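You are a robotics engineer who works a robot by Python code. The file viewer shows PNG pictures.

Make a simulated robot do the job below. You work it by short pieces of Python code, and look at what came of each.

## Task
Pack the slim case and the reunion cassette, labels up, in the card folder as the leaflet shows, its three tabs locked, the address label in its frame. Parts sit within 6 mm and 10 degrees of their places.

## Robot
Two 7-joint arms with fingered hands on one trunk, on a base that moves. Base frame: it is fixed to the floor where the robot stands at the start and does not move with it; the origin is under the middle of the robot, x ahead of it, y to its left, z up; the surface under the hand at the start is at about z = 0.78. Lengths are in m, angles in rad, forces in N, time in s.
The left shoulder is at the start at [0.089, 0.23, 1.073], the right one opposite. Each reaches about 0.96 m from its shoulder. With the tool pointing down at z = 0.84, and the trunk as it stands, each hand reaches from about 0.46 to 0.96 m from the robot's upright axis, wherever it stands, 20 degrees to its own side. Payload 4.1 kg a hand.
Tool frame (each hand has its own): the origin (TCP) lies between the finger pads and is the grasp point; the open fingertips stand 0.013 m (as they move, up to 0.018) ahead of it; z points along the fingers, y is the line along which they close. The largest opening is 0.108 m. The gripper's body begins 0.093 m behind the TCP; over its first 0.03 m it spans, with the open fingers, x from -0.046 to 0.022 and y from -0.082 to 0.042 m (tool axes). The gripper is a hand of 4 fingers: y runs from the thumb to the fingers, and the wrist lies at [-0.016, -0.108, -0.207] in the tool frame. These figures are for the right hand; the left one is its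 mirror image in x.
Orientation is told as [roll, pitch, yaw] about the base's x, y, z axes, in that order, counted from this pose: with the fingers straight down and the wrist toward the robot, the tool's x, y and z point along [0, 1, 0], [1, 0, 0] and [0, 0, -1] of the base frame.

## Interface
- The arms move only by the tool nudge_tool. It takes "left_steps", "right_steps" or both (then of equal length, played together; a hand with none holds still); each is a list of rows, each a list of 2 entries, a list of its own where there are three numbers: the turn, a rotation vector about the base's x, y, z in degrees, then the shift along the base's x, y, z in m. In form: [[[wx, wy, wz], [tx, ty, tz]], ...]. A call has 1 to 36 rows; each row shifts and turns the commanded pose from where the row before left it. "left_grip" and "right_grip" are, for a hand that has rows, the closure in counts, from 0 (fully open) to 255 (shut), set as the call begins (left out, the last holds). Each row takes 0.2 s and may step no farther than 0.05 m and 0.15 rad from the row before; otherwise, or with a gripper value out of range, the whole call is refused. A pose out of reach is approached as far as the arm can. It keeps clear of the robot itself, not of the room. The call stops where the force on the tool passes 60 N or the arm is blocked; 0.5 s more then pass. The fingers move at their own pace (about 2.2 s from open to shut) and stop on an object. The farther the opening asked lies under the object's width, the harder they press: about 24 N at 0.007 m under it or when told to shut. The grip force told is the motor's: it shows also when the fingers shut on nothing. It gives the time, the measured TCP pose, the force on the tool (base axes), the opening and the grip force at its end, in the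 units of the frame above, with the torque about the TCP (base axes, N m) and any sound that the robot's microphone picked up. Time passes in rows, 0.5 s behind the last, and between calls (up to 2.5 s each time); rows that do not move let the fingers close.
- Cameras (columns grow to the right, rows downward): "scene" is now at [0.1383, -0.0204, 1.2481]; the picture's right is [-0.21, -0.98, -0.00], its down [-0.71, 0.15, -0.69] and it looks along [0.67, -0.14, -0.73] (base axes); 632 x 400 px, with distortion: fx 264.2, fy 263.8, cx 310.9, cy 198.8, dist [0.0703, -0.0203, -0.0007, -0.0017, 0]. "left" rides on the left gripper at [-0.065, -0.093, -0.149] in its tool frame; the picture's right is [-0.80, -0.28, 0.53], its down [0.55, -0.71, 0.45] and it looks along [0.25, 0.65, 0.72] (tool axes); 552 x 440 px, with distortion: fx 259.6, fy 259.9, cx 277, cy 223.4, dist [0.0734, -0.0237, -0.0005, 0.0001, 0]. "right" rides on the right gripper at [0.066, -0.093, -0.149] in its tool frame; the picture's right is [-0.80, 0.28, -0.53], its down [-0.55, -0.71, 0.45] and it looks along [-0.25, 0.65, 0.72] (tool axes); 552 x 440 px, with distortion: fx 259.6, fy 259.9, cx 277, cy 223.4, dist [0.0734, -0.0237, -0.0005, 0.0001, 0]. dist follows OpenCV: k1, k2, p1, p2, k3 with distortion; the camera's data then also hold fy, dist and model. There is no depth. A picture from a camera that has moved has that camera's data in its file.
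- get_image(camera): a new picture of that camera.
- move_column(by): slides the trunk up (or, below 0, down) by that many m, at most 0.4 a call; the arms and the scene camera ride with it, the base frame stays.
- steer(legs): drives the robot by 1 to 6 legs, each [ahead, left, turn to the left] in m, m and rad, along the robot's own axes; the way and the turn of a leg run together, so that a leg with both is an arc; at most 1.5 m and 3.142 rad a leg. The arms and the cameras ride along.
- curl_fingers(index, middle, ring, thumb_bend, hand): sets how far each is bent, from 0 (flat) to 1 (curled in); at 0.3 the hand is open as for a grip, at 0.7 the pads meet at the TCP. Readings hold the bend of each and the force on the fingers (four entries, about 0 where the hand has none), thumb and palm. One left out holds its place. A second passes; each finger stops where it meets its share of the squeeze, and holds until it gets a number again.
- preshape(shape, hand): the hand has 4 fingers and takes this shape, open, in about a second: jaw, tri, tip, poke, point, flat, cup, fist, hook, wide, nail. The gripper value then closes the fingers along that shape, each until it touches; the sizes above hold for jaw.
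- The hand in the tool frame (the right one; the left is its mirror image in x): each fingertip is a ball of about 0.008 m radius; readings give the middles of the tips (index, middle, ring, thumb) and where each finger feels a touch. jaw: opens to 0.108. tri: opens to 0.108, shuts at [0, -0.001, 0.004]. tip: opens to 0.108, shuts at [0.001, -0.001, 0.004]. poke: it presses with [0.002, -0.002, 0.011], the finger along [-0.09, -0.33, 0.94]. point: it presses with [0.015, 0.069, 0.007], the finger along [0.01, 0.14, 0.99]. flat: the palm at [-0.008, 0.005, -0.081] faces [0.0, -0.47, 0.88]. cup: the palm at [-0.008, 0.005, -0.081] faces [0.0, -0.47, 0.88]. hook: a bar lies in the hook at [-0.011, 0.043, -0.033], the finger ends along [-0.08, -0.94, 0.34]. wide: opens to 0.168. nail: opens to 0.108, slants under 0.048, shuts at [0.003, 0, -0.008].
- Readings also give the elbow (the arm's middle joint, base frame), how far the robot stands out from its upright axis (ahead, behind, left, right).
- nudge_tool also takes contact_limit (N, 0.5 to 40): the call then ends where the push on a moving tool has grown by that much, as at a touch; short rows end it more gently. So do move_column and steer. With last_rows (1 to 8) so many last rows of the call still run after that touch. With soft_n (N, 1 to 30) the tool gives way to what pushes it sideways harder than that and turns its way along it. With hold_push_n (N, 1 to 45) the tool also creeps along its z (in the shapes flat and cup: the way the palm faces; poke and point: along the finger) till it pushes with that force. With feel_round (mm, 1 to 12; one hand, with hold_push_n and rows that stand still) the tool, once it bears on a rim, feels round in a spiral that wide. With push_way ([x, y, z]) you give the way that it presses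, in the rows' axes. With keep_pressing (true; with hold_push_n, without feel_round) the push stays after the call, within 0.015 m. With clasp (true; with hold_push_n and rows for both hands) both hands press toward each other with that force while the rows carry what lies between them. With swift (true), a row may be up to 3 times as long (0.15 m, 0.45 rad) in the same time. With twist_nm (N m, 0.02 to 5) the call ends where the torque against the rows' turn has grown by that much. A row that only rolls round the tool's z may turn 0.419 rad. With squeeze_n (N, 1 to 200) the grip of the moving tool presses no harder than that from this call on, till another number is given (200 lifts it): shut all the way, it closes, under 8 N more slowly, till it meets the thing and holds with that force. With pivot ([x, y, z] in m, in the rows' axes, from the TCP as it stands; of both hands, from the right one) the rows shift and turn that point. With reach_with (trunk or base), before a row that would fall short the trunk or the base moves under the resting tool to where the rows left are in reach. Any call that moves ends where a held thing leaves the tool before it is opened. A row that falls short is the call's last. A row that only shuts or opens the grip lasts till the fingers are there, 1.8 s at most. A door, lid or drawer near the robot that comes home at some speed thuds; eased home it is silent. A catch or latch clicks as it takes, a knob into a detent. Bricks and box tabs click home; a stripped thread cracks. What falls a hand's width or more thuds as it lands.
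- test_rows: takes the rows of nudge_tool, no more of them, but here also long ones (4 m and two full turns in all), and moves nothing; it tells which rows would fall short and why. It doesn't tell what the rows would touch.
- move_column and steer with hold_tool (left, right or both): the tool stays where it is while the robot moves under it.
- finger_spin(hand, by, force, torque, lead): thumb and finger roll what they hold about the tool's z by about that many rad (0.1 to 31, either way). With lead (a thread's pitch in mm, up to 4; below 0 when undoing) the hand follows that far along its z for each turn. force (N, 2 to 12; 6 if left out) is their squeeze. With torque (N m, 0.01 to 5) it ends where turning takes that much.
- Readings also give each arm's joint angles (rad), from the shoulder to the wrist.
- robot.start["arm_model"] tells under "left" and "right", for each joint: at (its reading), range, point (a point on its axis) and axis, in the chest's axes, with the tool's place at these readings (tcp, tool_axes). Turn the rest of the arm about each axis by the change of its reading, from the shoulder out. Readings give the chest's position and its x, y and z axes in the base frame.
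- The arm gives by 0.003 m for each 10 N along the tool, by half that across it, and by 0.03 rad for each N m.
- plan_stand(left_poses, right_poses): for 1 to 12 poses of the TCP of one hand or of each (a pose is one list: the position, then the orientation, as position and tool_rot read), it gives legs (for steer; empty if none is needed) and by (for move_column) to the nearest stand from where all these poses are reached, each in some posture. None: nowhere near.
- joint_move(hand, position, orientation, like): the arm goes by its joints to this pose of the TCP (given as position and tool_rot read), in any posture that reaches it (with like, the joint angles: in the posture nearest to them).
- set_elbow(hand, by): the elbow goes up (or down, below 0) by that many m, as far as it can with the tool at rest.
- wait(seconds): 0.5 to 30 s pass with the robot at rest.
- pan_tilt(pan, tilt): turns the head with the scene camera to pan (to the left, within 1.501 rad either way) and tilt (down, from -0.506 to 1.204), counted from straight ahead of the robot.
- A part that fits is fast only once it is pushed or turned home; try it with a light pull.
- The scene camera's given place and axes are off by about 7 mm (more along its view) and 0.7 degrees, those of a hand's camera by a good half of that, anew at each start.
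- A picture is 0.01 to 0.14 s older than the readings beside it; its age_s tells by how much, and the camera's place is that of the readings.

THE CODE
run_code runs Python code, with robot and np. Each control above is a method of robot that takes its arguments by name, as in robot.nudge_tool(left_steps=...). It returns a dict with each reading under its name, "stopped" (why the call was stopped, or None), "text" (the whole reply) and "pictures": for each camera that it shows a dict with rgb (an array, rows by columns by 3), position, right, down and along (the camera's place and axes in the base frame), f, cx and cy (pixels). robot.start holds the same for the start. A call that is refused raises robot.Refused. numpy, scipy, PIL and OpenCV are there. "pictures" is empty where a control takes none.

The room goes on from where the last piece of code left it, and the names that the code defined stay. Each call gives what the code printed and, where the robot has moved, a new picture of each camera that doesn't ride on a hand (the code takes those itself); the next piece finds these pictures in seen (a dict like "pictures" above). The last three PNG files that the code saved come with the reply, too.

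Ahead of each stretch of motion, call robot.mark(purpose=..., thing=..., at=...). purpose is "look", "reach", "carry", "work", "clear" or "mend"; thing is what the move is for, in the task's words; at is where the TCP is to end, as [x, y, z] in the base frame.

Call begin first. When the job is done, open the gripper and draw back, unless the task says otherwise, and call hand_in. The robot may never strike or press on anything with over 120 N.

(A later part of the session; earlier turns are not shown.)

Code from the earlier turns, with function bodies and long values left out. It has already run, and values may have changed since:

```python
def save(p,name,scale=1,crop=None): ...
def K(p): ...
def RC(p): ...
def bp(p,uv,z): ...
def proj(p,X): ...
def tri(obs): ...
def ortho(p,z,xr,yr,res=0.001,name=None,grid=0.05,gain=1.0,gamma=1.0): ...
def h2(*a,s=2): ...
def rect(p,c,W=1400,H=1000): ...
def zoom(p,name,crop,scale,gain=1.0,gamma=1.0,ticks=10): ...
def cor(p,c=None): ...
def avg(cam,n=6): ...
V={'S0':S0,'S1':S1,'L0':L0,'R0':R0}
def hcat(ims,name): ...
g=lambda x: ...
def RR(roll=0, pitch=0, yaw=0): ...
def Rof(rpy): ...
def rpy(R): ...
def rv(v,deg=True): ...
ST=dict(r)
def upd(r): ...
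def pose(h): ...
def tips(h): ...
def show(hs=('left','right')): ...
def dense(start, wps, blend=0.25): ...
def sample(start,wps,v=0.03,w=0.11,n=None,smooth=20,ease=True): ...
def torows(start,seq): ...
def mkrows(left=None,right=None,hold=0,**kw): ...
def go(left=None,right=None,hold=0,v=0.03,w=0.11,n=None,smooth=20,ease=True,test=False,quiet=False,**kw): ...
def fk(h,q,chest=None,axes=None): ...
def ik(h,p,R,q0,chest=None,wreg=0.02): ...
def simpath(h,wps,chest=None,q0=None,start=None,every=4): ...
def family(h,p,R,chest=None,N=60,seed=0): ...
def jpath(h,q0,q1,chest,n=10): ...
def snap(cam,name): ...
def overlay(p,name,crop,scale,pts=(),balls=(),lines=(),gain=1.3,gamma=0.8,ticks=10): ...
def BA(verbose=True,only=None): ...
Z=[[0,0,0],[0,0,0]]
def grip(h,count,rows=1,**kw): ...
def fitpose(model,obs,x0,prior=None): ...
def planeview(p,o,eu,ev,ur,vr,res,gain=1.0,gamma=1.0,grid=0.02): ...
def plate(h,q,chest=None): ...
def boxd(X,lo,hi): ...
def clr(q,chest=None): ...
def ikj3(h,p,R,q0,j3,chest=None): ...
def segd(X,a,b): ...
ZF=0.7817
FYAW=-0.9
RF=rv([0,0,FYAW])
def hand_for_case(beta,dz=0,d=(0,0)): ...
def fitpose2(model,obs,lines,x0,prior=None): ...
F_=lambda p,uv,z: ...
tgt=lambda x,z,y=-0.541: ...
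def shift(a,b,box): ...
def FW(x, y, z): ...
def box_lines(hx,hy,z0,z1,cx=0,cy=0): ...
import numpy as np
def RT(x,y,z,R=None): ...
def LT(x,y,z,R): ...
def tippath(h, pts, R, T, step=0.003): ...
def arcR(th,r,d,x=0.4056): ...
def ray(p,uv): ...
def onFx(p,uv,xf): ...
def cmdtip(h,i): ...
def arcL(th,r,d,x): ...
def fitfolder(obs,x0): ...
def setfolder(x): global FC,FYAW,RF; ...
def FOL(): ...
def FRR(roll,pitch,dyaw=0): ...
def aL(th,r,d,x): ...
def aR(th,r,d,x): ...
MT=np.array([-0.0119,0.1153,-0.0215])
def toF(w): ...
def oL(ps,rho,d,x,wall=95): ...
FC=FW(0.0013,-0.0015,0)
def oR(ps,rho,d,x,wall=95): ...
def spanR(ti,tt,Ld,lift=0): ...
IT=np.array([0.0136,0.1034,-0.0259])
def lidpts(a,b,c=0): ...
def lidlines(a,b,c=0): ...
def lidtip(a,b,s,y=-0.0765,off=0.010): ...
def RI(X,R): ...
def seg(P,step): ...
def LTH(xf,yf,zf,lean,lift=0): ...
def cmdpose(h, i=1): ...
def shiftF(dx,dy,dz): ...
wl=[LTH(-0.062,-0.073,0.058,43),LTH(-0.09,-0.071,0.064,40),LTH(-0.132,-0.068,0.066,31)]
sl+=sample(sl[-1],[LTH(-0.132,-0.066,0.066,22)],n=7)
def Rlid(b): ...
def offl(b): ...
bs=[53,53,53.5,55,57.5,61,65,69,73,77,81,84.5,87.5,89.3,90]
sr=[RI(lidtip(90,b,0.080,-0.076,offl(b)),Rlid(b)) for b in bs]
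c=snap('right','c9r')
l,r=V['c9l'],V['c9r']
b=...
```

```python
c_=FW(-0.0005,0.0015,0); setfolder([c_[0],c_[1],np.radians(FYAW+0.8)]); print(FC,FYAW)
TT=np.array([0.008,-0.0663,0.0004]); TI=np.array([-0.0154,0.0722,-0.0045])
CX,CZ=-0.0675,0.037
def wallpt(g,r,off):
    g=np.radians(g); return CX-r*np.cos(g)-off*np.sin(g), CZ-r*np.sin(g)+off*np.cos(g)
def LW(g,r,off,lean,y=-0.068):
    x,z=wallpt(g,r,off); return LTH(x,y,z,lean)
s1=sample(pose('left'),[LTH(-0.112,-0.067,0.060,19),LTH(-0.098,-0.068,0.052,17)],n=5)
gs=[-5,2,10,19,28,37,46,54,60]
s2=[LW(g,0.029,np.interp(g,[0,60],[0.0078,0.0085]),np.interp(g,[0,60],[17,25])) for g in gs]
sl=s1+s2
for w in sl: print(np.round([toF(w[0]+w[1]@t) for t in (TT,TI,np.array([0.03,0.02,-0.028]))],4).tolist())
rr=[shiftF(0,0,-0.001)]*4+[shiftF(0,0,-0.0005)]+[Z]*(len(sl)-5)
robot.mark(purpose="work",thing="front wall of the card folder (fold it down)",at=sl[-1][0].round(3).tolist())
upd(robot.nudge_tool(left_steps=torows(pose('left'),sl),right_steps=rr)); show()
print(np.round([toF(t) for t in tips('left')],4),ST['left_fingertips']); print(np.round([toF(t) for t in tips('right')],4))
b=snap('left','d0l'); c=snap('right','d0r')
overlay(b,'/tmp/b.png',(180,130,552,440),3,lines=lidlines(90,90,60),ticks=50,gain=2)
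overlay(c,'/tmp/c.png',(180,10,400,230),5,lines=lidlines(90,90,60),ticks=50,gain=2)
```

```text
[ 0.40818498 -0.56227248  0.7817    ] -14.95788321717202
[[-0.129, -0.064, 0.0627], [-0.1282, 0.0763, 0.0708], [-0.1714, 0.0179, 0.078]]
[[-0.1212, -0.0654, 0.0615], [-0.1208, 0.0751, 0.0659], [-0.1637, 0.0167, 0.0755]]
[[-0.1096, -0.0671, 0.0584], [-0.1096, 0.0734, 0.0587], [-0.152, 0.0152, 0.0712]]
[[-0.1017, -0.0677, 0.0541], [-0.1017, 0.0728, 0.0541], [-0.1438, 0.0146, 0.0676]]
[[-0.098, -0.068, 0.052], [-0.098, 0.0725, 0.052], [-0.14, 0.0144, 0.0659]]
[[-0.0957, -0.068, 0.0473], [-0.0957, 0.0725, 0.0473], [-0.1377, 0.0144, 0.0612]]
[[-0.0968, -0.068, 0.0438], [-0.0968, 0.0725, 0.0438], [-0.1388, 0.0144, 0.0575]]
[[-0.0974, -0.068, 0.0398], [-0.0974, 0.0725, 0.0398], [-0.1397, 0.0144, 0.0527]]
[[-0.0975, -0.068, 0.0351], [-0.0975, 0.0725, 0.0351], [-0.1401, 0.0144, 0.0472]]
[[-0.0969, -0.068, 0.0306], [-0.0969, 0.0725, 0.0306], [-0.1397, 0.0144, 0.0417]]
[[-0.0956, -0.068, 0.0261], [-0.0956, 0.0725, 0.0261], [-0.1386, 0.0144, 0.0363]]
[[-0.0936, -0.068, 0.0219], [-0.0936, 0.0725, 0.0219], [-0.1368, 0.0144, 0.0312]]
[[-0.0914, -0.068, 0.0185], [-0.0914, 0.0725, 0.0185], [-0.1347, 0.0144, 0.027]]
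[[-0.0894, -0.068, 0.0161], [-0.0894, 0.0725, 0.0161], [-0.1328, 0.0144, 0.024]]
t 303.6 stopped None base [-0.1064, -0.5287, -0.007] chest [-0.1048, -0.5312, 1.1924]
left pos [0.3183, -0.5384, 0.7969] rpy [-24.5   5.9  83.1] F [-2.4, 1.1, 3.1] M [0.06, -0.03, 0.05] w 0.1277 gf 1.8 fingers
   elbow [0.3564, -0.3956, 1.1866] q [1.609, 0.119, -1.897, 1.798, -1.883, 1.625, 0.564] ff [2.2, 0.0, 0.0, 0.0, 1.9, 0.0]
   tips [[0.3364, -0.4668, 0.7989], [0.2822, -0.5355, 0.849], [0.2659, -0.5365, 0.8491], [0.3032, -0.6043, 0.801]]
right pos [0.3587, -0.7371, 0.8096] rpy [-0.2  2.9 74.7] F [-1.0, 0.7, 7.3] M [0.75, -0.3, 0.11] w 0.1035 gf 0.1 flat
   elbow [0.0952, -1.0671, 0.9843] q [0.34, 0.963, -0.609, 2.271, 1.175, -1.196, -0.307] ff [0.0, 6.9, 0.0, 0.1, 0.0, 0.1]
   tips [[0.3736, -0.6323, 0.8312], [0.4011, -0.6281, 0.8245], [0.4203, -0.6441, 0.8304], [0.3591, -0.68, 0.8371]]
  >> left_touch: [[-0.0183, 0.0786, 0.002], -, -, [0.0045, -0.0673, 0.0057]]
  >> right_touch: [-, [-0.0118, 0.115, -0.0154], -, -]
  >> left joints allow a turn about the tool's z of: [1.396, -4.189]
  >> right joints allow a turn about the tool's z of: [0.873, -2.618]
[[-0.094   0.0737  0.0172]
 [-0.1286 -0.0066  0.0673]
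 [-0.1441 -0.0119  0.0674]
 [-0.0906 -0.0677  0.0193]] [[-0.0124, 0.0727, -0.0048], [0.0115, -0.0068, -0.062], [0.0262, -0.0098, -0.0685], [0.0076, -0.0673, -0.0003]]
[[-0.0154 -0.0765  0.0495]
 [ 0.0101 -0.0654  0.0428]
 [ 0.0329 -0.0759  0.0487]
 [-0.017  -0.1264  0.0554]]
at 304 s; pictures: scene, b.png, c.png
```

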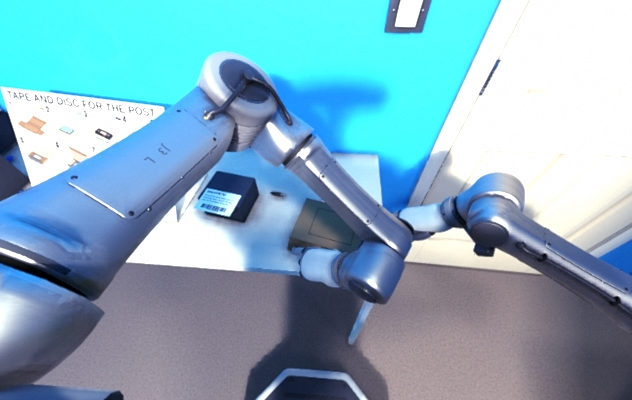

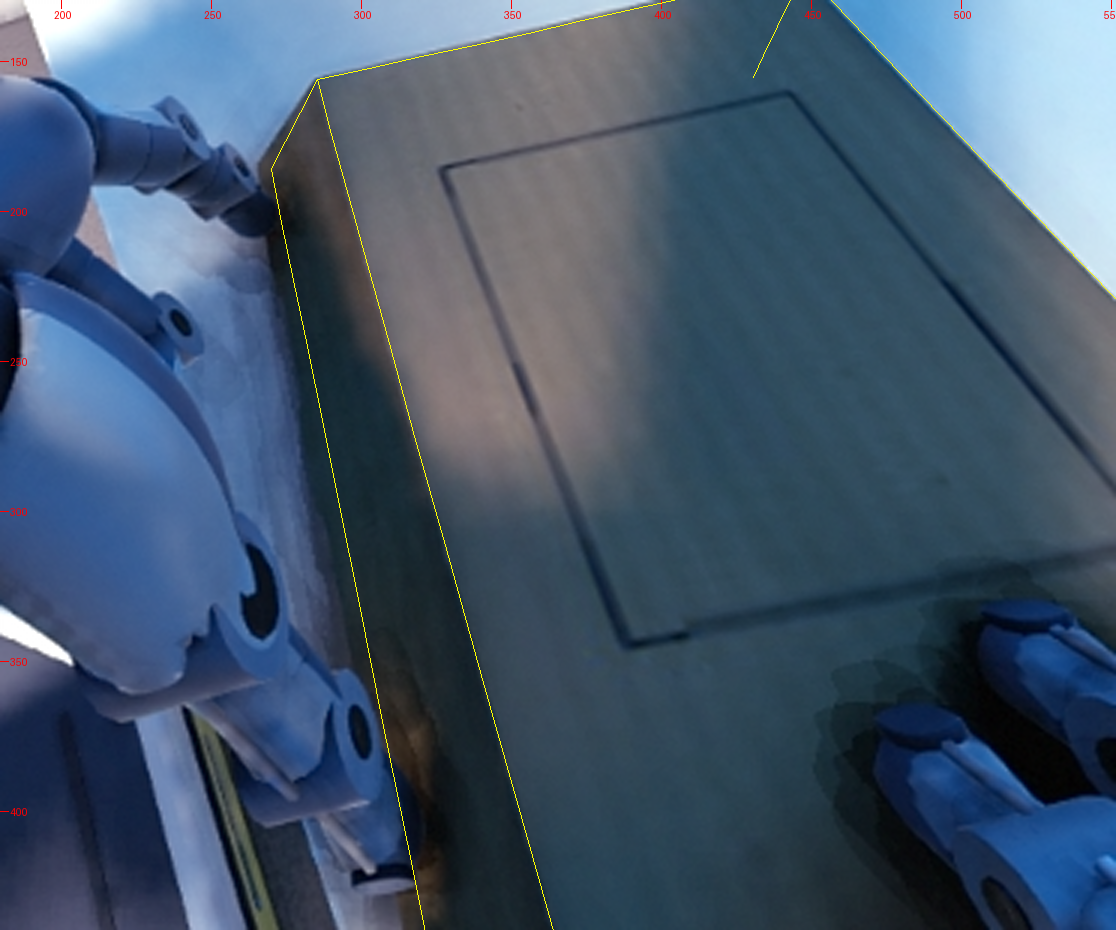

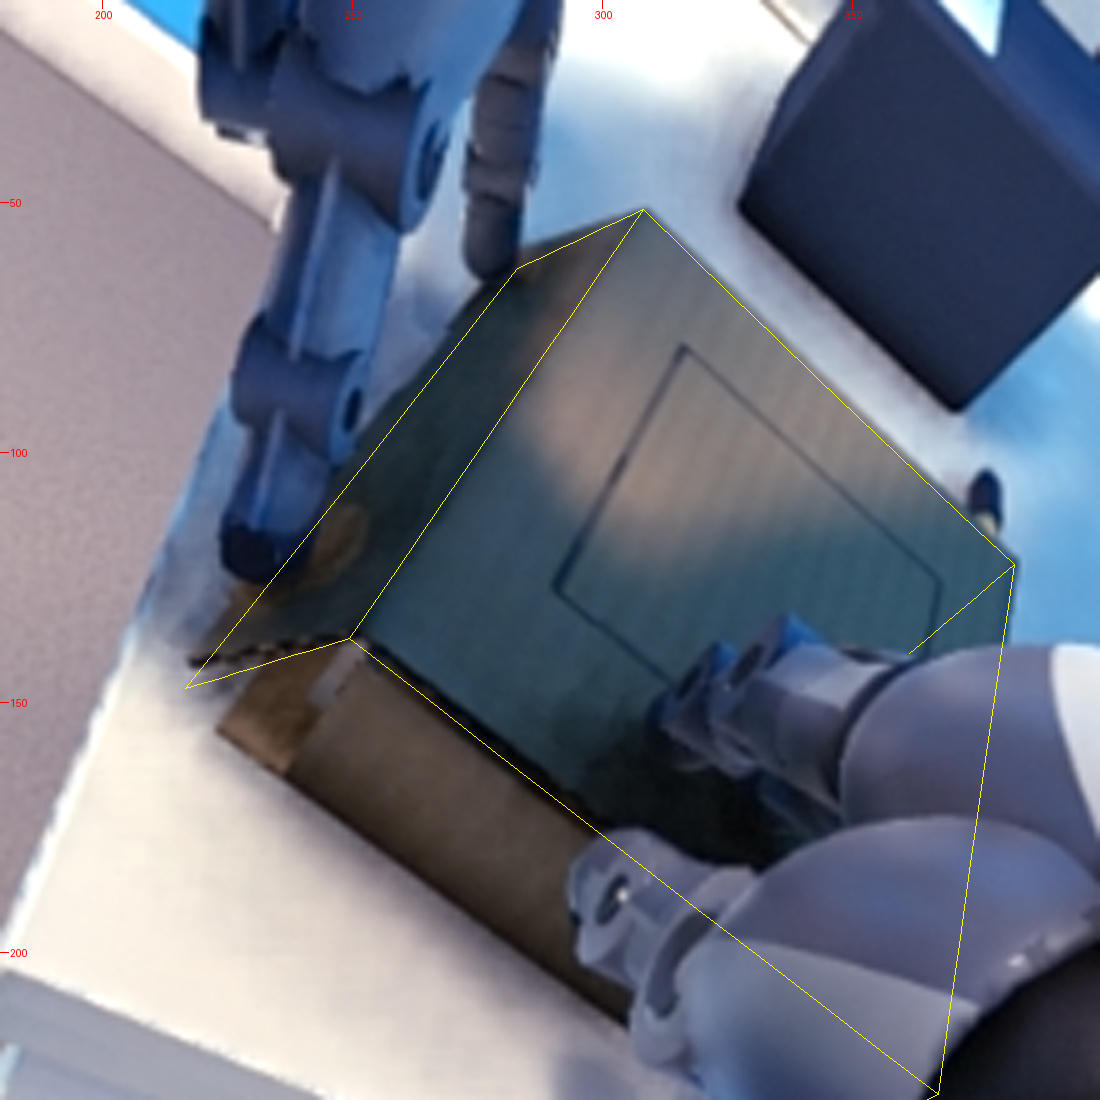

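```python
st=LW(60,0.029,0.0085,25)
seq=[LW(g,r_,o,ln_) for g,r_,o,ln_ in [(63,0.0282,0.008,25.5),(67,0.0273,0.0074,26),(71,0.0265,0.007,26.5),(75,0.0257,0.0067,27),(79,0.025,0.0065,27.5),(83,0.0244,0.0065,28),(86.5,0.0239,0.0065,28.5),(90,0.0235,0.0065,29)]]
for w in seq: print(np.round([toF(w[0]+w[1]@t) for t in (TT,)],4).tolist())
rr=[Z]*3+[shiftF(-0.0003,0,-0.0002)]*5
robot.mark(purpose="work",thing="front wall and its three tabs (into the slots)",at=seq[-1][0].round(3).tolist())
upd(robot.nudge_tool(left_steps=torows(st,seq),right_steps=rr,contact_limit=7)); show()
print(np.round([toF(t) for t in tips('left')],4),ST['left_fingertips']); print(np.round([toF(t) for t in tips('right')],4))
b=snap('left','d1l'); c=snap('right','d1r')
overlay(b,'/tmp/b.png',(180,130,452,440),3.5,ticks=50,gain=2.2)
overlay(c,'/tmp/c.png',(200,30,340,190),7,ticks=10,gain=2.2)
```

```text
[[-0.0874, -0.068, 0.0155]]
[[-0.085, -0.068, 0.0148]]
[[-0.0827, -0.068, 0.0142]]
[[-0.0806, -0.068, 0.0139]]
[[-0.0787, -0.068, 0.0137]]
[[-0.0769, -0.068, 0.0136]]
[[-0.0754, -0.068, 0.0135]]
[[-0.074, -0.068, 0.0135]]
t 305.7 stopped stopped in row 8 (left hand): the held thing left the tool; the commanded pose is now the measured one base [-0.1063, -0.5288, -0.007] chest [-0.1044, -0.5302, 1.1915]
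left pos [0.3296, -0.5424, 0.7943] rpy [-27.3   6.5  81.6] F [-2.4, 1.1, 3.8] M [0.1, -0.01, -0.22] w 0.1213 gf 2.8 fingers
   elbow [0.358, -0.3954, 1.1892] q [1.614, 0.112, -1.911, 1.794, -1.929, 1.618, 0.579] ff [2.6, 0.0, 0.1, 0.1, 2.6, 0.1]
   tips [[0.3397, -0.4762, 0.7876], [0.2912, -0.5379, 0.8445], [0.2748, -0.5386, 0.8439], [0.313, -0.6079, 0.7987]]
right pos [0.361, -0.737, 0.8109] rpy [-0.4  1.7 73.6] F [2.8, 0.5, 3.9] M [0.42, -0.15, -0.24] w 0.1035 gf 0.1 flat
   elbow [0.0889, -1.066, 0.9861] q [0.325, 0.963, -0.597, 2.281, 1.162, -1.18, -0.291] ff [0.0, 3.8, 0.0, 0.1, 0.0, 0.0]
   tips [[0.3776, -0.6329, 0.8348], [0.4032, -0.6319, 0.8245], [0.4241, -0.6456, 0.8342], [0.3622, -0.6805, 0.8395]]
  >> left_touch: [[0.0042, 0.0722, 0.004], -, -, [0.0047, -0.0692, 0.005]]
  >> right_touch: [-, [-0.0117, 0.1117, -0.0118], -, -]
  >> left joints allow a turn about the tool's z of: [1.222, -4.189]
  >> right joints allow a turn about the tool's z of: [0.873, -2.618]
  >> stopped in row 8 (left hand): the held thing left the tool; the commanded pose is now the measured one
[[-0.0884  0.0655  0.0059]
 [-0.1194 -0.0066  0.0628]
 [-0.1349 -0.0115  0.0622]
 [-0.0802 -0.0687  0.017 ]] [[-0.0007, 0.0673, -0.0007], [0.0115, -0.0068, -0.062], [0.0262, -0.0098, -0.0685], [0.0076, -0.0673, -0.0003]]
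[[-0.0113 -0.0761  0.0531]
 [ 0.0132 -0.0686  0.0428]
 [ 0.0369 -0.0764  0.0525]
 [-0.0139 -0.1261  0.0578]]
at 306 s; pictures: scene, b.png, c.png
```

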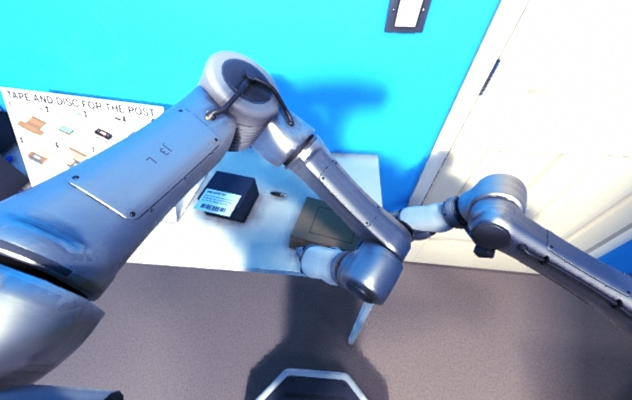

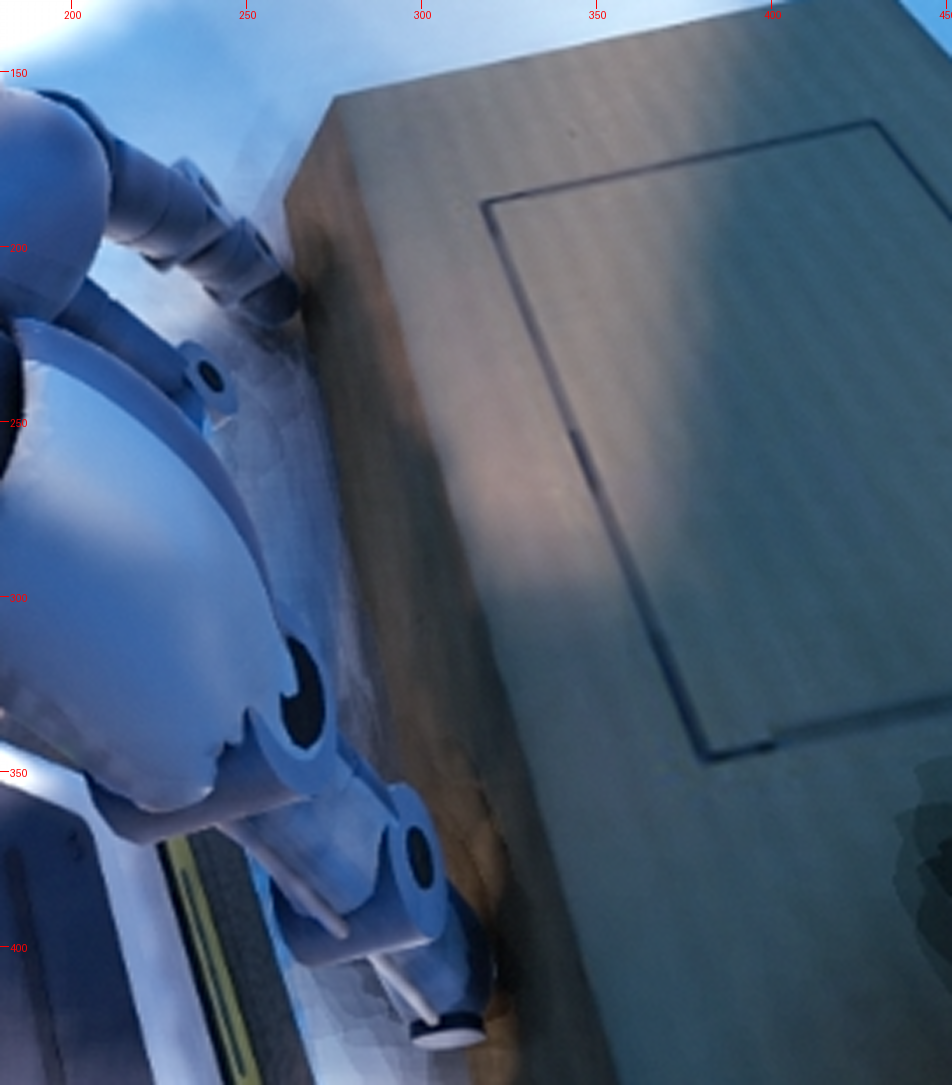

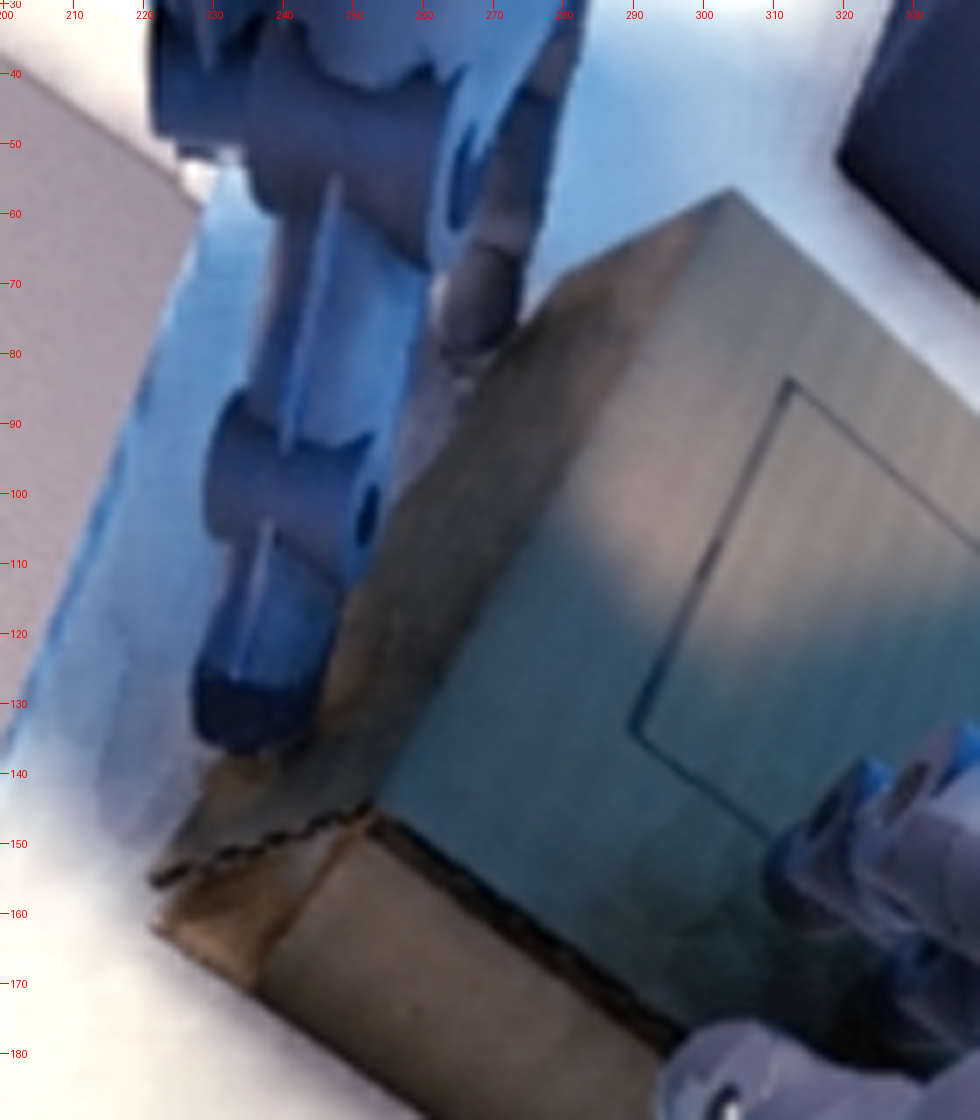

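```python
def onFy(p,uv,yf):
    d=ray(p,np.array(uv,float))[0]; o=toF(p['position']); d=RF.T@d; return (o+d*(yf-o[1])/d[1]).round(4)
l,r=V['d1l'],V['d1r']
print('lip corner',F_(r,[(220.5,162),(235,171)],ZF))
for n,uv in [('wall bottom corner',(220.5,155)),('crease',(252.5,144)),('side wall top',(251.5,148.5)),('side wall foot',(235,171)),('lip',(220.5,162))]: print(n,onFy(r,uv,-0.097))
for n,a,b in [('crease left',(275,157),(304,56.3)),('wall bottom left',(260.5,188),(279,69.5)),('frame FL',(318.5,188),(312,84.5)),('frame FR',(382,346),(290,134))]:
    X,e=tri([(l,np.array(a)),(r,np.array(b))]); print(n,toF(X).round(4),e)
print(ST['right_fingertips'],ST['right_bend'],ST['left_bend'])
print('cmd',toF(cmdtip('right',1)).round(4),toF(cmdtip('left',3)).round(4))
```

```text
lip corner [[-0.0755, -0.0991], [-0.0607, -0.0978]]
wall bottom corner [-0.0787 -0.097   0.0051]
crease [-0.062  -0.097   0.0365]
side wall top [-0.0606 -0.097   0.0321]
side wall foot [-0.0607 -0.097  -0.0009]
lip [-0.0756 -0.097  -0.0022]
crease left [-0.0638  0.0999  0.0355] [array([-0.,  0.]), array([0., 0.])]
wall bottom left [-0.081   0.0985  0.0032] [array([-0.,  0.]), array([0., 0.])]
frame FL [-0.0387  0.0556  0.0365] [array([-0.6,  0.3]), array([0.4, 0.2])]
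frame FR [-0.0377 -0.0551  0.0384] [array([-0.5,  0.2]), array([0.3, 0.1])]
[[0.0133, 0.1038, -0.027], [-0.0109, 0.1123, -0.0168], [-0.0349, 0.1048, -0.0261], [0.0146, 0.0537, -0.0303]] [0.0, 0.01, 0.0, 0.7] [0.28, 1.0, 1.0, 0.22]
cmd [ 0.0108 -0.0683  0.0393] [-0.0789 -0.0695  0.0163]
at 306 s; pictures: scene
```

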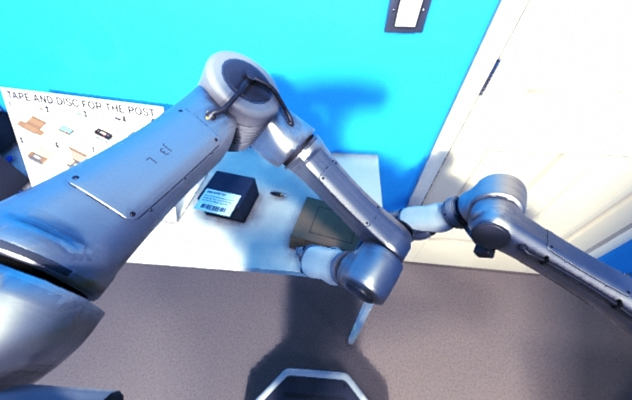

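```python
robot.mark(purpose="work",thing="front wall and its three tabs (into the slots)",at=(pose('left')[0]+RF@np.array([0.009,0,0.001])).round(3).tolist())
upd(robot.curl_fingers(index=0.1,hand='left')); show()
print(np.round([toF(t) for t in tips('left')],4)); print(np.round([toF(t) for t in tips('right')],4))
```

```text
t 307.2 stopped None base [-0.1064, -0.5288, -0.007] chest [-0.1046, -0.5303, 1.1915]
left pos [0.3294, -0.5422, 0.7938] rpy [-27.3   6.7  81.6] F [-2.8, 1.7, 2.2] M [-0.08, 0.03, -0.16] w 0.1486 gf 1.6 fingers
   elbow [0.3561, -0.3973, 1.1885] q [1.613, 0.113, -1.911, 1.796, -1.93, 1.614, 0.581] ff [0.0, 0.0, 0.1, 0.0, 2.9, 0.0]
   tips [[0.3378, -0.4485, 0.7995], [0.291, -0.5375, 0.8441], [0.2747, -0.5382, 0.8434], [0.311, -0.6089, 0.7988]]
right pos [0.3594, -0.7359, 0.8097] rpy [-0.3  2.2 73.6] F [1.1, -0.3, 1.5] M [0.26, -0.05, -0.13] w 0.1035 gf 0.0 flat
   elbow [0.0921, -1.0661, 0.9866] q [0.33, 0.962, -0.602, 2.278, 1.161, -1.187, -0.291] ff [0.0, 2.1, 0.0, 0.0, 0.0, 0.0]
   tips [[0.376, -0.6316, 0.8327], [0.4022, -0.6292, 0.8256], [0.4225, -0.6443, 0.832], [0.3607, -0.6791, 0.8378]]
  >> left_mean force: [-1.79, 1.0, 2.42]
  >> left_touch: [-, -, -, [0.0044, -0.0696, 0.0054]]
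  >> right_mean force: [1.3, -0.52, 3.12]
  >> right_touch: [-, [-0.0109, 0.1133, -0.0138], -, -]
[[-0.0974  0.0917  0.0178]
 [-0.1196 -0.0063  0.0624]
 [-0.1352 -0.0112  0.0617]
 [-0.0819 -0.0702  0.0171]]
[[-0.0132 -0.0753  0.051 ]
 [ 0.0115 -0.0663  0.0439]
 [ 0.035  -0.0755  0.0503]
 [-0.0157 -0.1252  0.0561]]
at 307 s; pictures: scene
```

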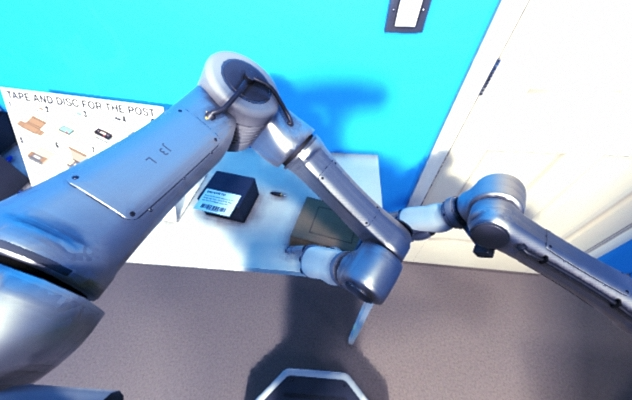

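```python
lr=[Z]*3+[shiftF(0.0015,0.0002,0.0004)]*4+[shiftF(0.0012,0,0)]*2
rr=[shiftF(0,0,-0.002)]*3+[shiftF(-0.0005,0,-0.0001)]*6
upd(robot.nudge_tool(left_steps=lr,right_steps=rr)); show()
print(np.round([toF(t) for t in tips('left')],4)); print(np.round([toF(t) for t in tips('right')],4))
b=snap('left','d2l'); c=snap('right','d2r')
overlay(b,'/tmp/b.png',(180,130,452,440),3.5,ticks=10,gain=2.2)
overlay(c,'/tmp/c.png',(200,30,340,190),7,ticks=10,gain=2.2)
```

```text
t 309.5 stopped None base [-0.1063, -0.5287, -0.007] chest [-0.1048, -0.53, 1.1915]
left pos [0.3371, -0.5418, 0.7957] rpy [-27.1   6.7  81.4] F [-4.4, 1.1, 1.7] M [-0.07, -0.03, -0.35] w 0.1496 gf 1.6 fingers
   elbow [0.3587, -0.3975, 1.1911] q [1.618, 0.124, -1.911, 1.784, -1.932, 1.604, 0.555] ff [0.0, 0.0, 0.1, 0.0, 4.8, 0.1]
   tips [[0.346, -0.4482, 0.8014], [0.2989, -0.5369, 0.8461], [0.2826, -0.5376, 0.8456], [0.318, -0.6098, 0.8016]]
right pos [0.3561, -0.7344, 0.8042] rpy [-0.3  1.7 73.7] F [2.8, -1.4, 4.1] M [0.46, -0.13, -0.26] w 0.1035 gf 0.1 flat
   elbow [0.0883, -1.0676, 0.9797] q [0.316, 0.956, -0.607, 2.278, 1.147, -1.173, -0.295] ff [0.0, 4.0, 0.1, 0.0, 0.0, 0.0]
   tips [[0.3726, -0.6303, 0.828], [0.4003, -0.6245, 0.8246], [0.4191, -0.6429, 0.8274], [0.3572, -0.6779, 0.8328]]
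  >> left_touch: [-, -, -, [0.0046, -0.0703, 0.0034]]
  >> right_touch: [-, [-0.0122, 0.1177, -0.0195], -, -]
  >> left joints allow a turn about the tool's z of: [1.396, -4.189]
  >> right joints allow a turn about the tool's z of: [1.047, -2.443]
[[-0.0895  0.0942  0.0197]
 [-0.1121 -0.0037  0.0644]
 [-0.1277 -0.0086  0.0639]
 [-0.0749 -0.0692  0.0199]]
[[-0.0169 -0.0749  0.0463]
 [ 0.0085 -0.0622  0.0429]
 [ 0.0313 -0.0751  0.0457]
 [-0.0194 -0.1248  0.0511]]
at 310 s; pictures: scene, b.png, c.png
```

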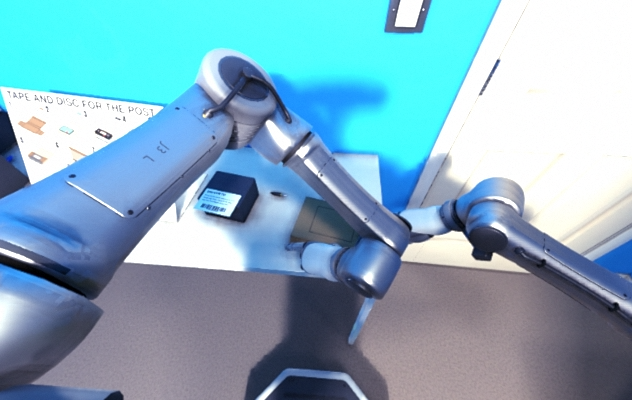

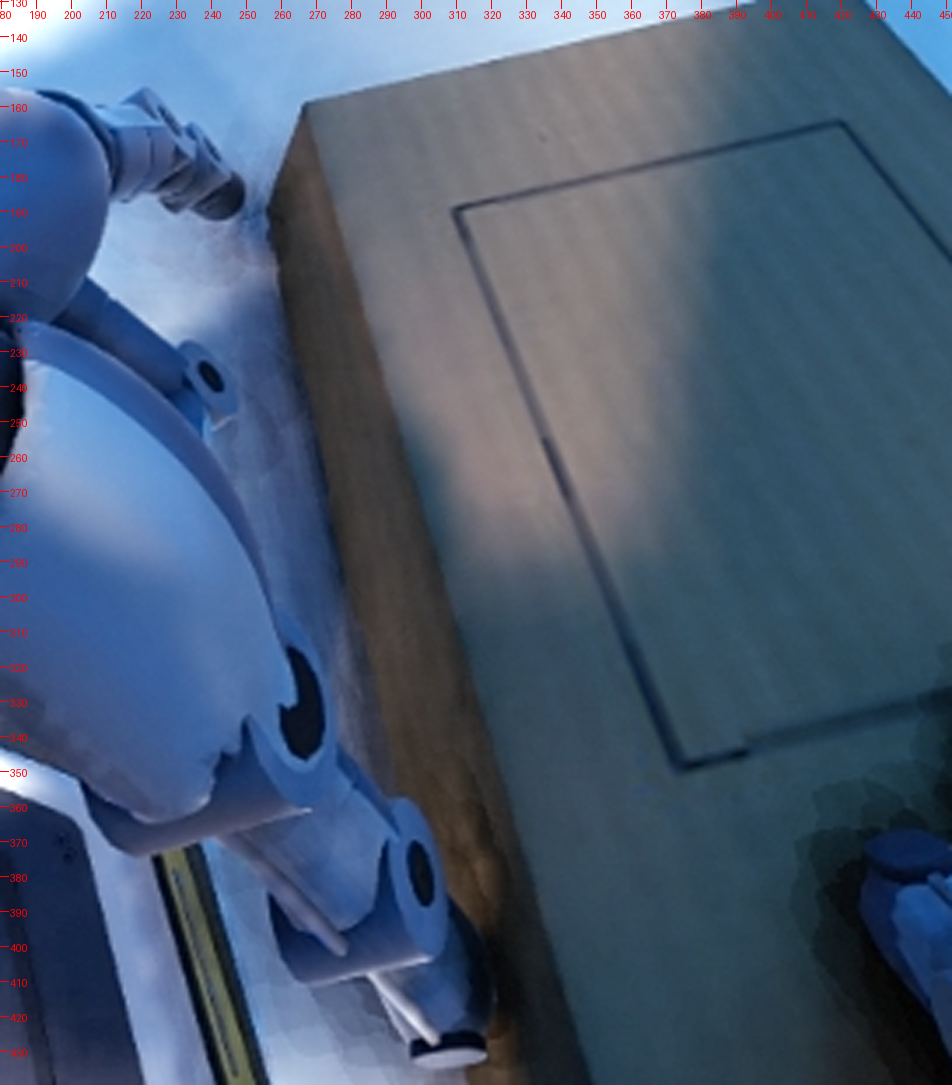

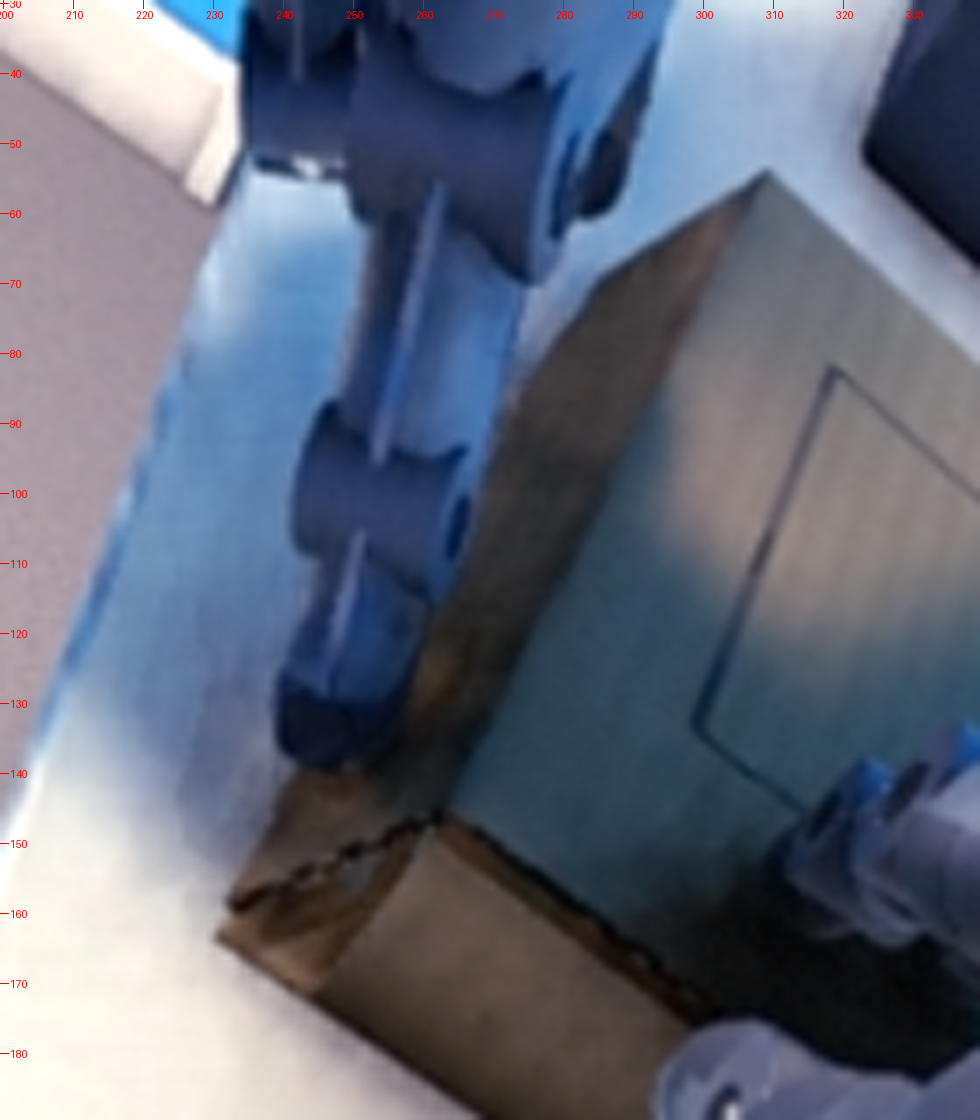

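```python
l,r=V['d2l'],V['d2r']
print('lip corner',F_(r,[(230,163.2),(244.5,171.5)],ZF))
for n,uv in [('wall bottom corner',(231.5,159)),('crease',(262.3,146)),('side wall top',(260.5,150)),('side wall foot',(244.5,171.5)),('lip',(230,163.2))]: print(n,onFy(r,uv,-0.097))
for n,a,b in [('crease left',(266.3,159),(309.3,53.7)),('wall bottom left',(256,189),(286.5,68)),('frame FL',(310,189.5),(318.3,82.5)),('frame FR',(374,349),(299,133.5))]:
    X,e=tri([(l,np.array(a)),(r,np.array(b))]); print(n,toF(X).round(4),e)
print(ST['right_fingertips'],ST['right_bend'],ST['left_bend'])
print('cmd',toF(cmdtip('right',1)).round(4),toF(cmdtip('left',3)).round(4))
zoom(r,'/tmp/a.png',(222,125,282,185),16,gain=2.5,ticks=5)
zoom(l,'/tmp/b.png',(240,170,330,330),7,gain=2.5,ticks=10)
```

```text
lip corner [[-0.0715, -0.098], [-0.0571, -0.0959]]
wall bottom corner [-0.0724 -0.097   0.0042]
crease [-0.0583 -0.097   0.0357]
side wall top [-0.0576 -0.097   0.0314]
side wall foot [-0.0572 -0.097   0.0011]
lip [-0.0715 -0.097  -0.001 ]
crease left [-0.0636  0.0972  0.0369] [array([-0.3,  0.1]), array([0.1, 0.1])]
wall bottom left [-0.0772  0.0939  0.0076] [array([-0.2,  0. ]), array([0.1, 0.1])]
frame FL [-0.0378  0.0555  0.0371] [array([-0.9,  0.3]), array([0.5, 0.3])]
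frame FR [-0.0349 -0.054   0.0386] [array([-1.3,  0.3]), array([0.6, 0.3])]
[[0.0133, 0.1038, -0.027], [-0.0117, 0.1172, -0.0239], [-0.0349, 0.1048, -0.0261], [0.0146, 0.0537, -0.0303]] [0.0, 0.0, 0.0, 0.7] [0.1, 1.0, 1.0, 0.23]
cmd [ 0.0085 -0.0637  0.0393] [-0.0714 -0.0705  0.0183]
at 310 s; pictures: scene, a.png, b.png
```

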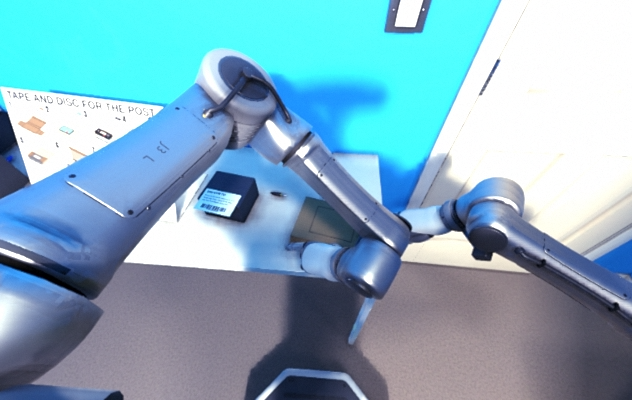

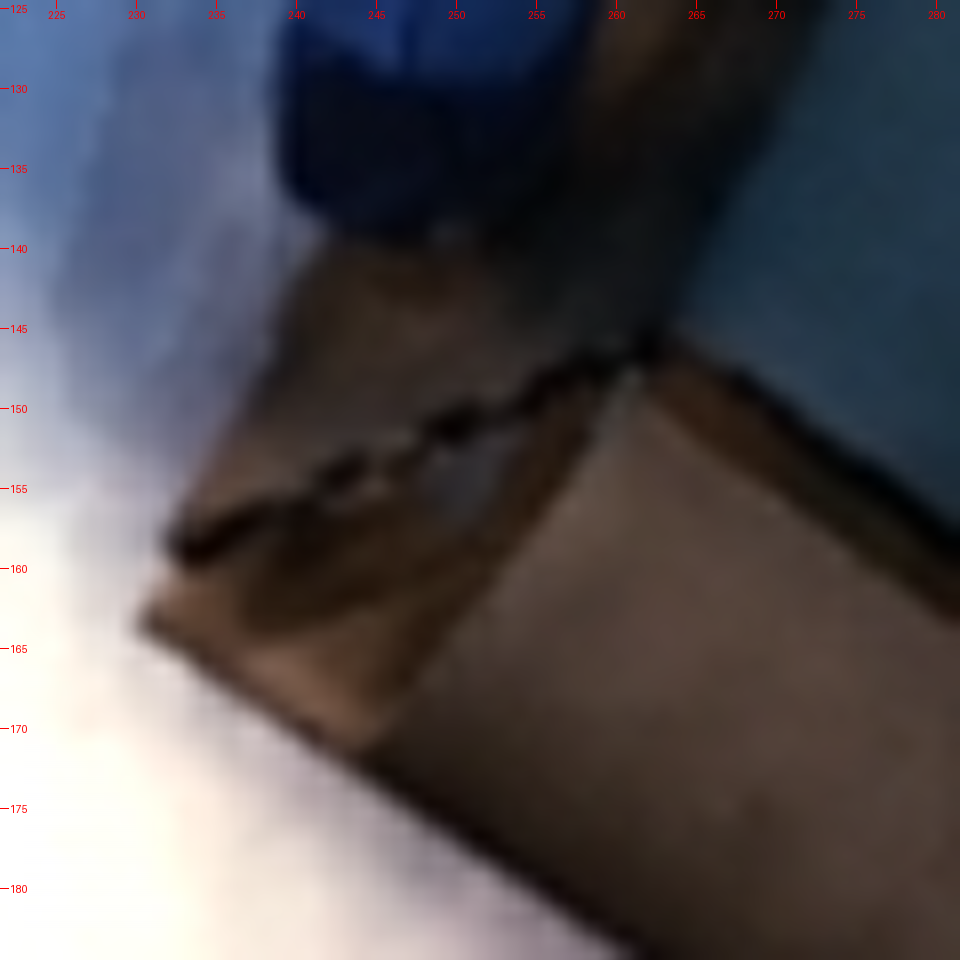

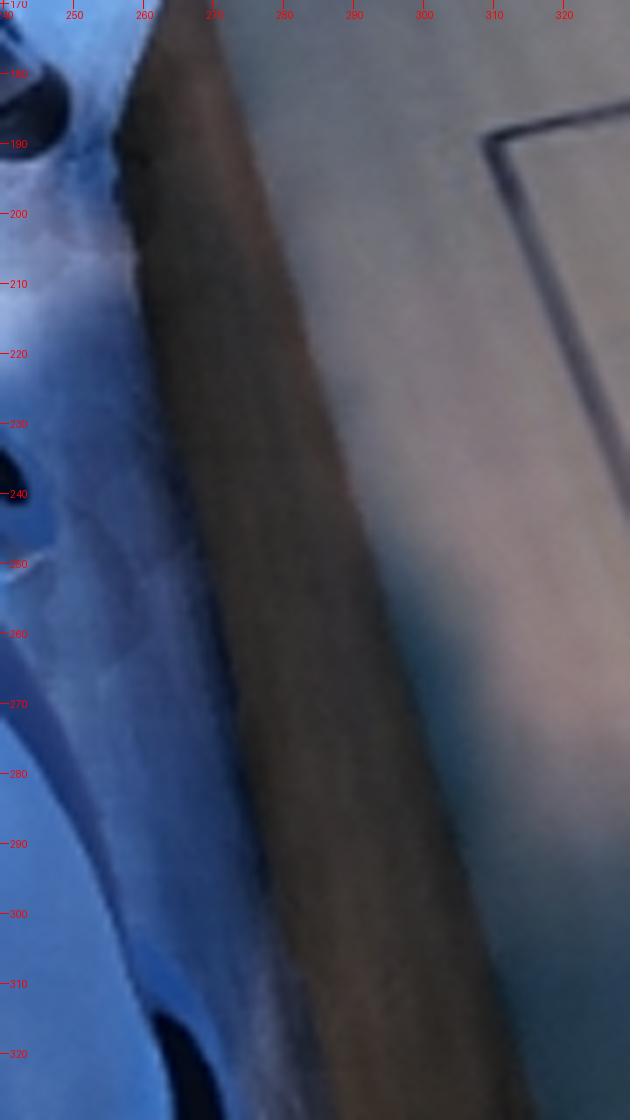

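```python
p,R=pose('right'); piv=(tips('right')[1]-p)
rot=(RF@np.array([0,1.0,0])*1.0).round(4).tolist()
rr=[[rot,(RF@np.array([0,0,-0.0017])).round(6).tolist()]]*4
robot.mark(purpose="work",thing="lid of the card folder (hold it down)",at=(p+[0,0,-0.005]).round(3).tolist())
upd(robot.nudge_tool(right_steps=rr,pivot=piv.round(4).tolist())); show()
print(np.round([toF(t) for t in tips('left')],4)); print(np.round([toF(t) for t in tips('right')],4))
```

```text
t 310.8 stopped None base [-0.1064, -0.5288, -0.007] chest [-0.1047, -0.5322, 1.193]
left pos [0.3368, -0.5435, 0.7939] rpy [-27.2   6.5  81.4] F [-3.5, 1.9, -0.2] M [-0.06, -0.03, -0.3] w 0.1494 gf 2.3 fingers
   elbow [0.3575, -0.3943, 1.1921] q [1.616, 0.122, -1.913, 1.78, -1.932, 1.604, 0.555] ff [0.0, 0.1, 0.0, 0.0, 4.4, 0.0]
   tips [[0.3456, -0.4499, 0.7999], [0.2985, -0.5388, 0.8443], [0.2822, -0.5395, 0.8437], [0.3179, -0.6108, 0.7989]]
right pos [0.3568, -0.7346, 0.8018] rpy [ 3.3  0.5 73.4] F [1.0, -1.4, 10.9] M [1.21, -0.46, -0.26] w 0.1035 gf 0.1 flat
   elbow [0.0931, -1.0635, 0.9825] q [0.325, 0.955, -0.595, 2.238, 1.232, -1.164, -0.318] ff [0.0, 9.7, 1.2, 0.0, 0.1, 0.0]
   tips [[0.3753, -0.6316, 0.8287], [0.4022, -0.6256, 0.8242], [0.4217, -0.643, 0.8264], [0.3599, -0.6792, 0.8325]]
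  >> left_touch: [-, -, -, [0.0042, -0.0701, 0.0035]]
  >> right_touch: [-, [-0.0112, 0.117, -0.0188], [-0.0353, 0.1056, -0.0207], -]
  >> right joints allow a turn about the tool's z of: [0.873, -2.618]
[[-0.0895  0.0924  0.0182]
 [-0.112  -0.0056  0.0626]
 [-0.1276 -0.0105  0.062 ]
 [-0.0747 -0.0702  0.0172]]
[[-0.0139 -0.0754  0.047 ]
 [ 0.0106 -0.0628  0.0425]
 [ 0.0339 -0.0745  0.0447]
 [-0.0165 -0.1255  0.0508]]
at 311 s; pictures: scene
```

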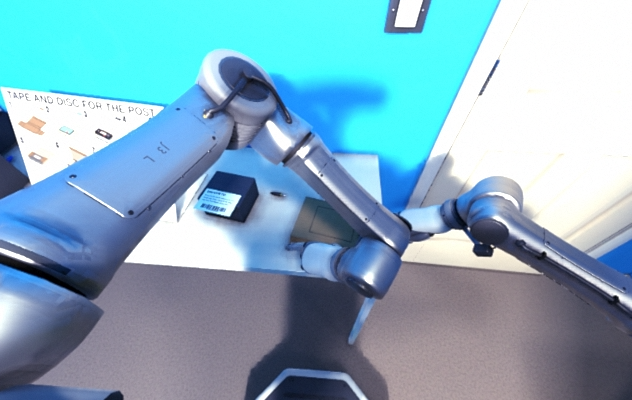

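```python
robot.mark(purpose="work",thing="front wall and its three tabs (into the slots)",at=(pose('left')[0]+RF@np.array([0.008,0,-0.001])).round(3).tolist())
lr=[shiftF(0.0012,0.0001,-0.0002)]*7
upd(robot.nudge_tool(left_steps=lr,contact_limit=6)); show()
print(np.round([toF(t) for t in tips('left')],4)); print(np.round([toF(t) for t in tips('right')],4))
b=snap('left','d3l'); c=snap('right','d3r')
overlay(b,'/tmp/b.png',(180,130,452,440),3.5,ticks=10,gain=2.2)
overlay(c,'/tmp/c.png',(200,30,340,190),7,ticks=10,gain=2.2)
```

```text
t 312.7 stopped None base [-0.1063, -0.5287, -0.007] chest [-0.1052, -0.5311, 1.1917]
left pos [0.3431, -0.545, 0.7935] rpy [-27.1   6.8  80.6] F [-9.0, 2.4, 1.1] M [-0.13, -0.01, -0.66] w 0.151 gf 4.8 fingers
   elbow [0.3572, -0.3931, 1.1942] q [1.62, 0.127, -1.913, 1.766, -1.939, 1.592, 0.527] ff [0.0, 0.0, 0.1, 0.0, 9.2, 0.1]
   tips [[0.3533, -0.4515, 0.799], [0.305, -0.5395, 0.8439], [0.2887, -0.5399, 0.8434], [0.323, -0.6139, 0.7996]]
right pos [0.3586, -0.7332, 0.8039] rpy [ 3.1  0.1 73.2] F [5.6, 0.6, 12.2] M [1.29, -0.51, -0.45] w 0.1035 gf 0.1 flat
   elbow [0.0885, -1.0626, 0.9823] q [0.323, 0.956, -0.59, 2.238, 1.234, -1.157, -0.318] ff [0.1, 12.4, 0.1, 0.0, 0.1, 0.0]
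   tips [[0.3774, -0.6304, 0.8315], [0.4056, -0.6269, 0.8257], [0.4235, -0.6423, 0.8274], [0.3618, -0.678, 0.8349]]
  >> left_touch: [-, -, -, [0.0047, -0.0721, 0.0018]]
  >> right_touch: [-, [-0.0139, 0.1155, -0.0165], -, -]
  >> left joints allow a turn about the tool's z of: [1.396, -4.014]
[[-0.0816  0.0929  0.0173]
 [-0.1056 -0.0046  0.0622]
 [-0.1212 -0.0092  0.0617]
 [-0.069  -0.0719  0.0179]]
[[-0.0122 -0.0738  0.0498]
 [ 0.0142 -0.0631  0.044 ]
 [ 0.0355 -0.0733  0.0457]
 [-0.015  -0.1238  0.0532]]
at 313 s; pictures: scene, b.png, c.png
```

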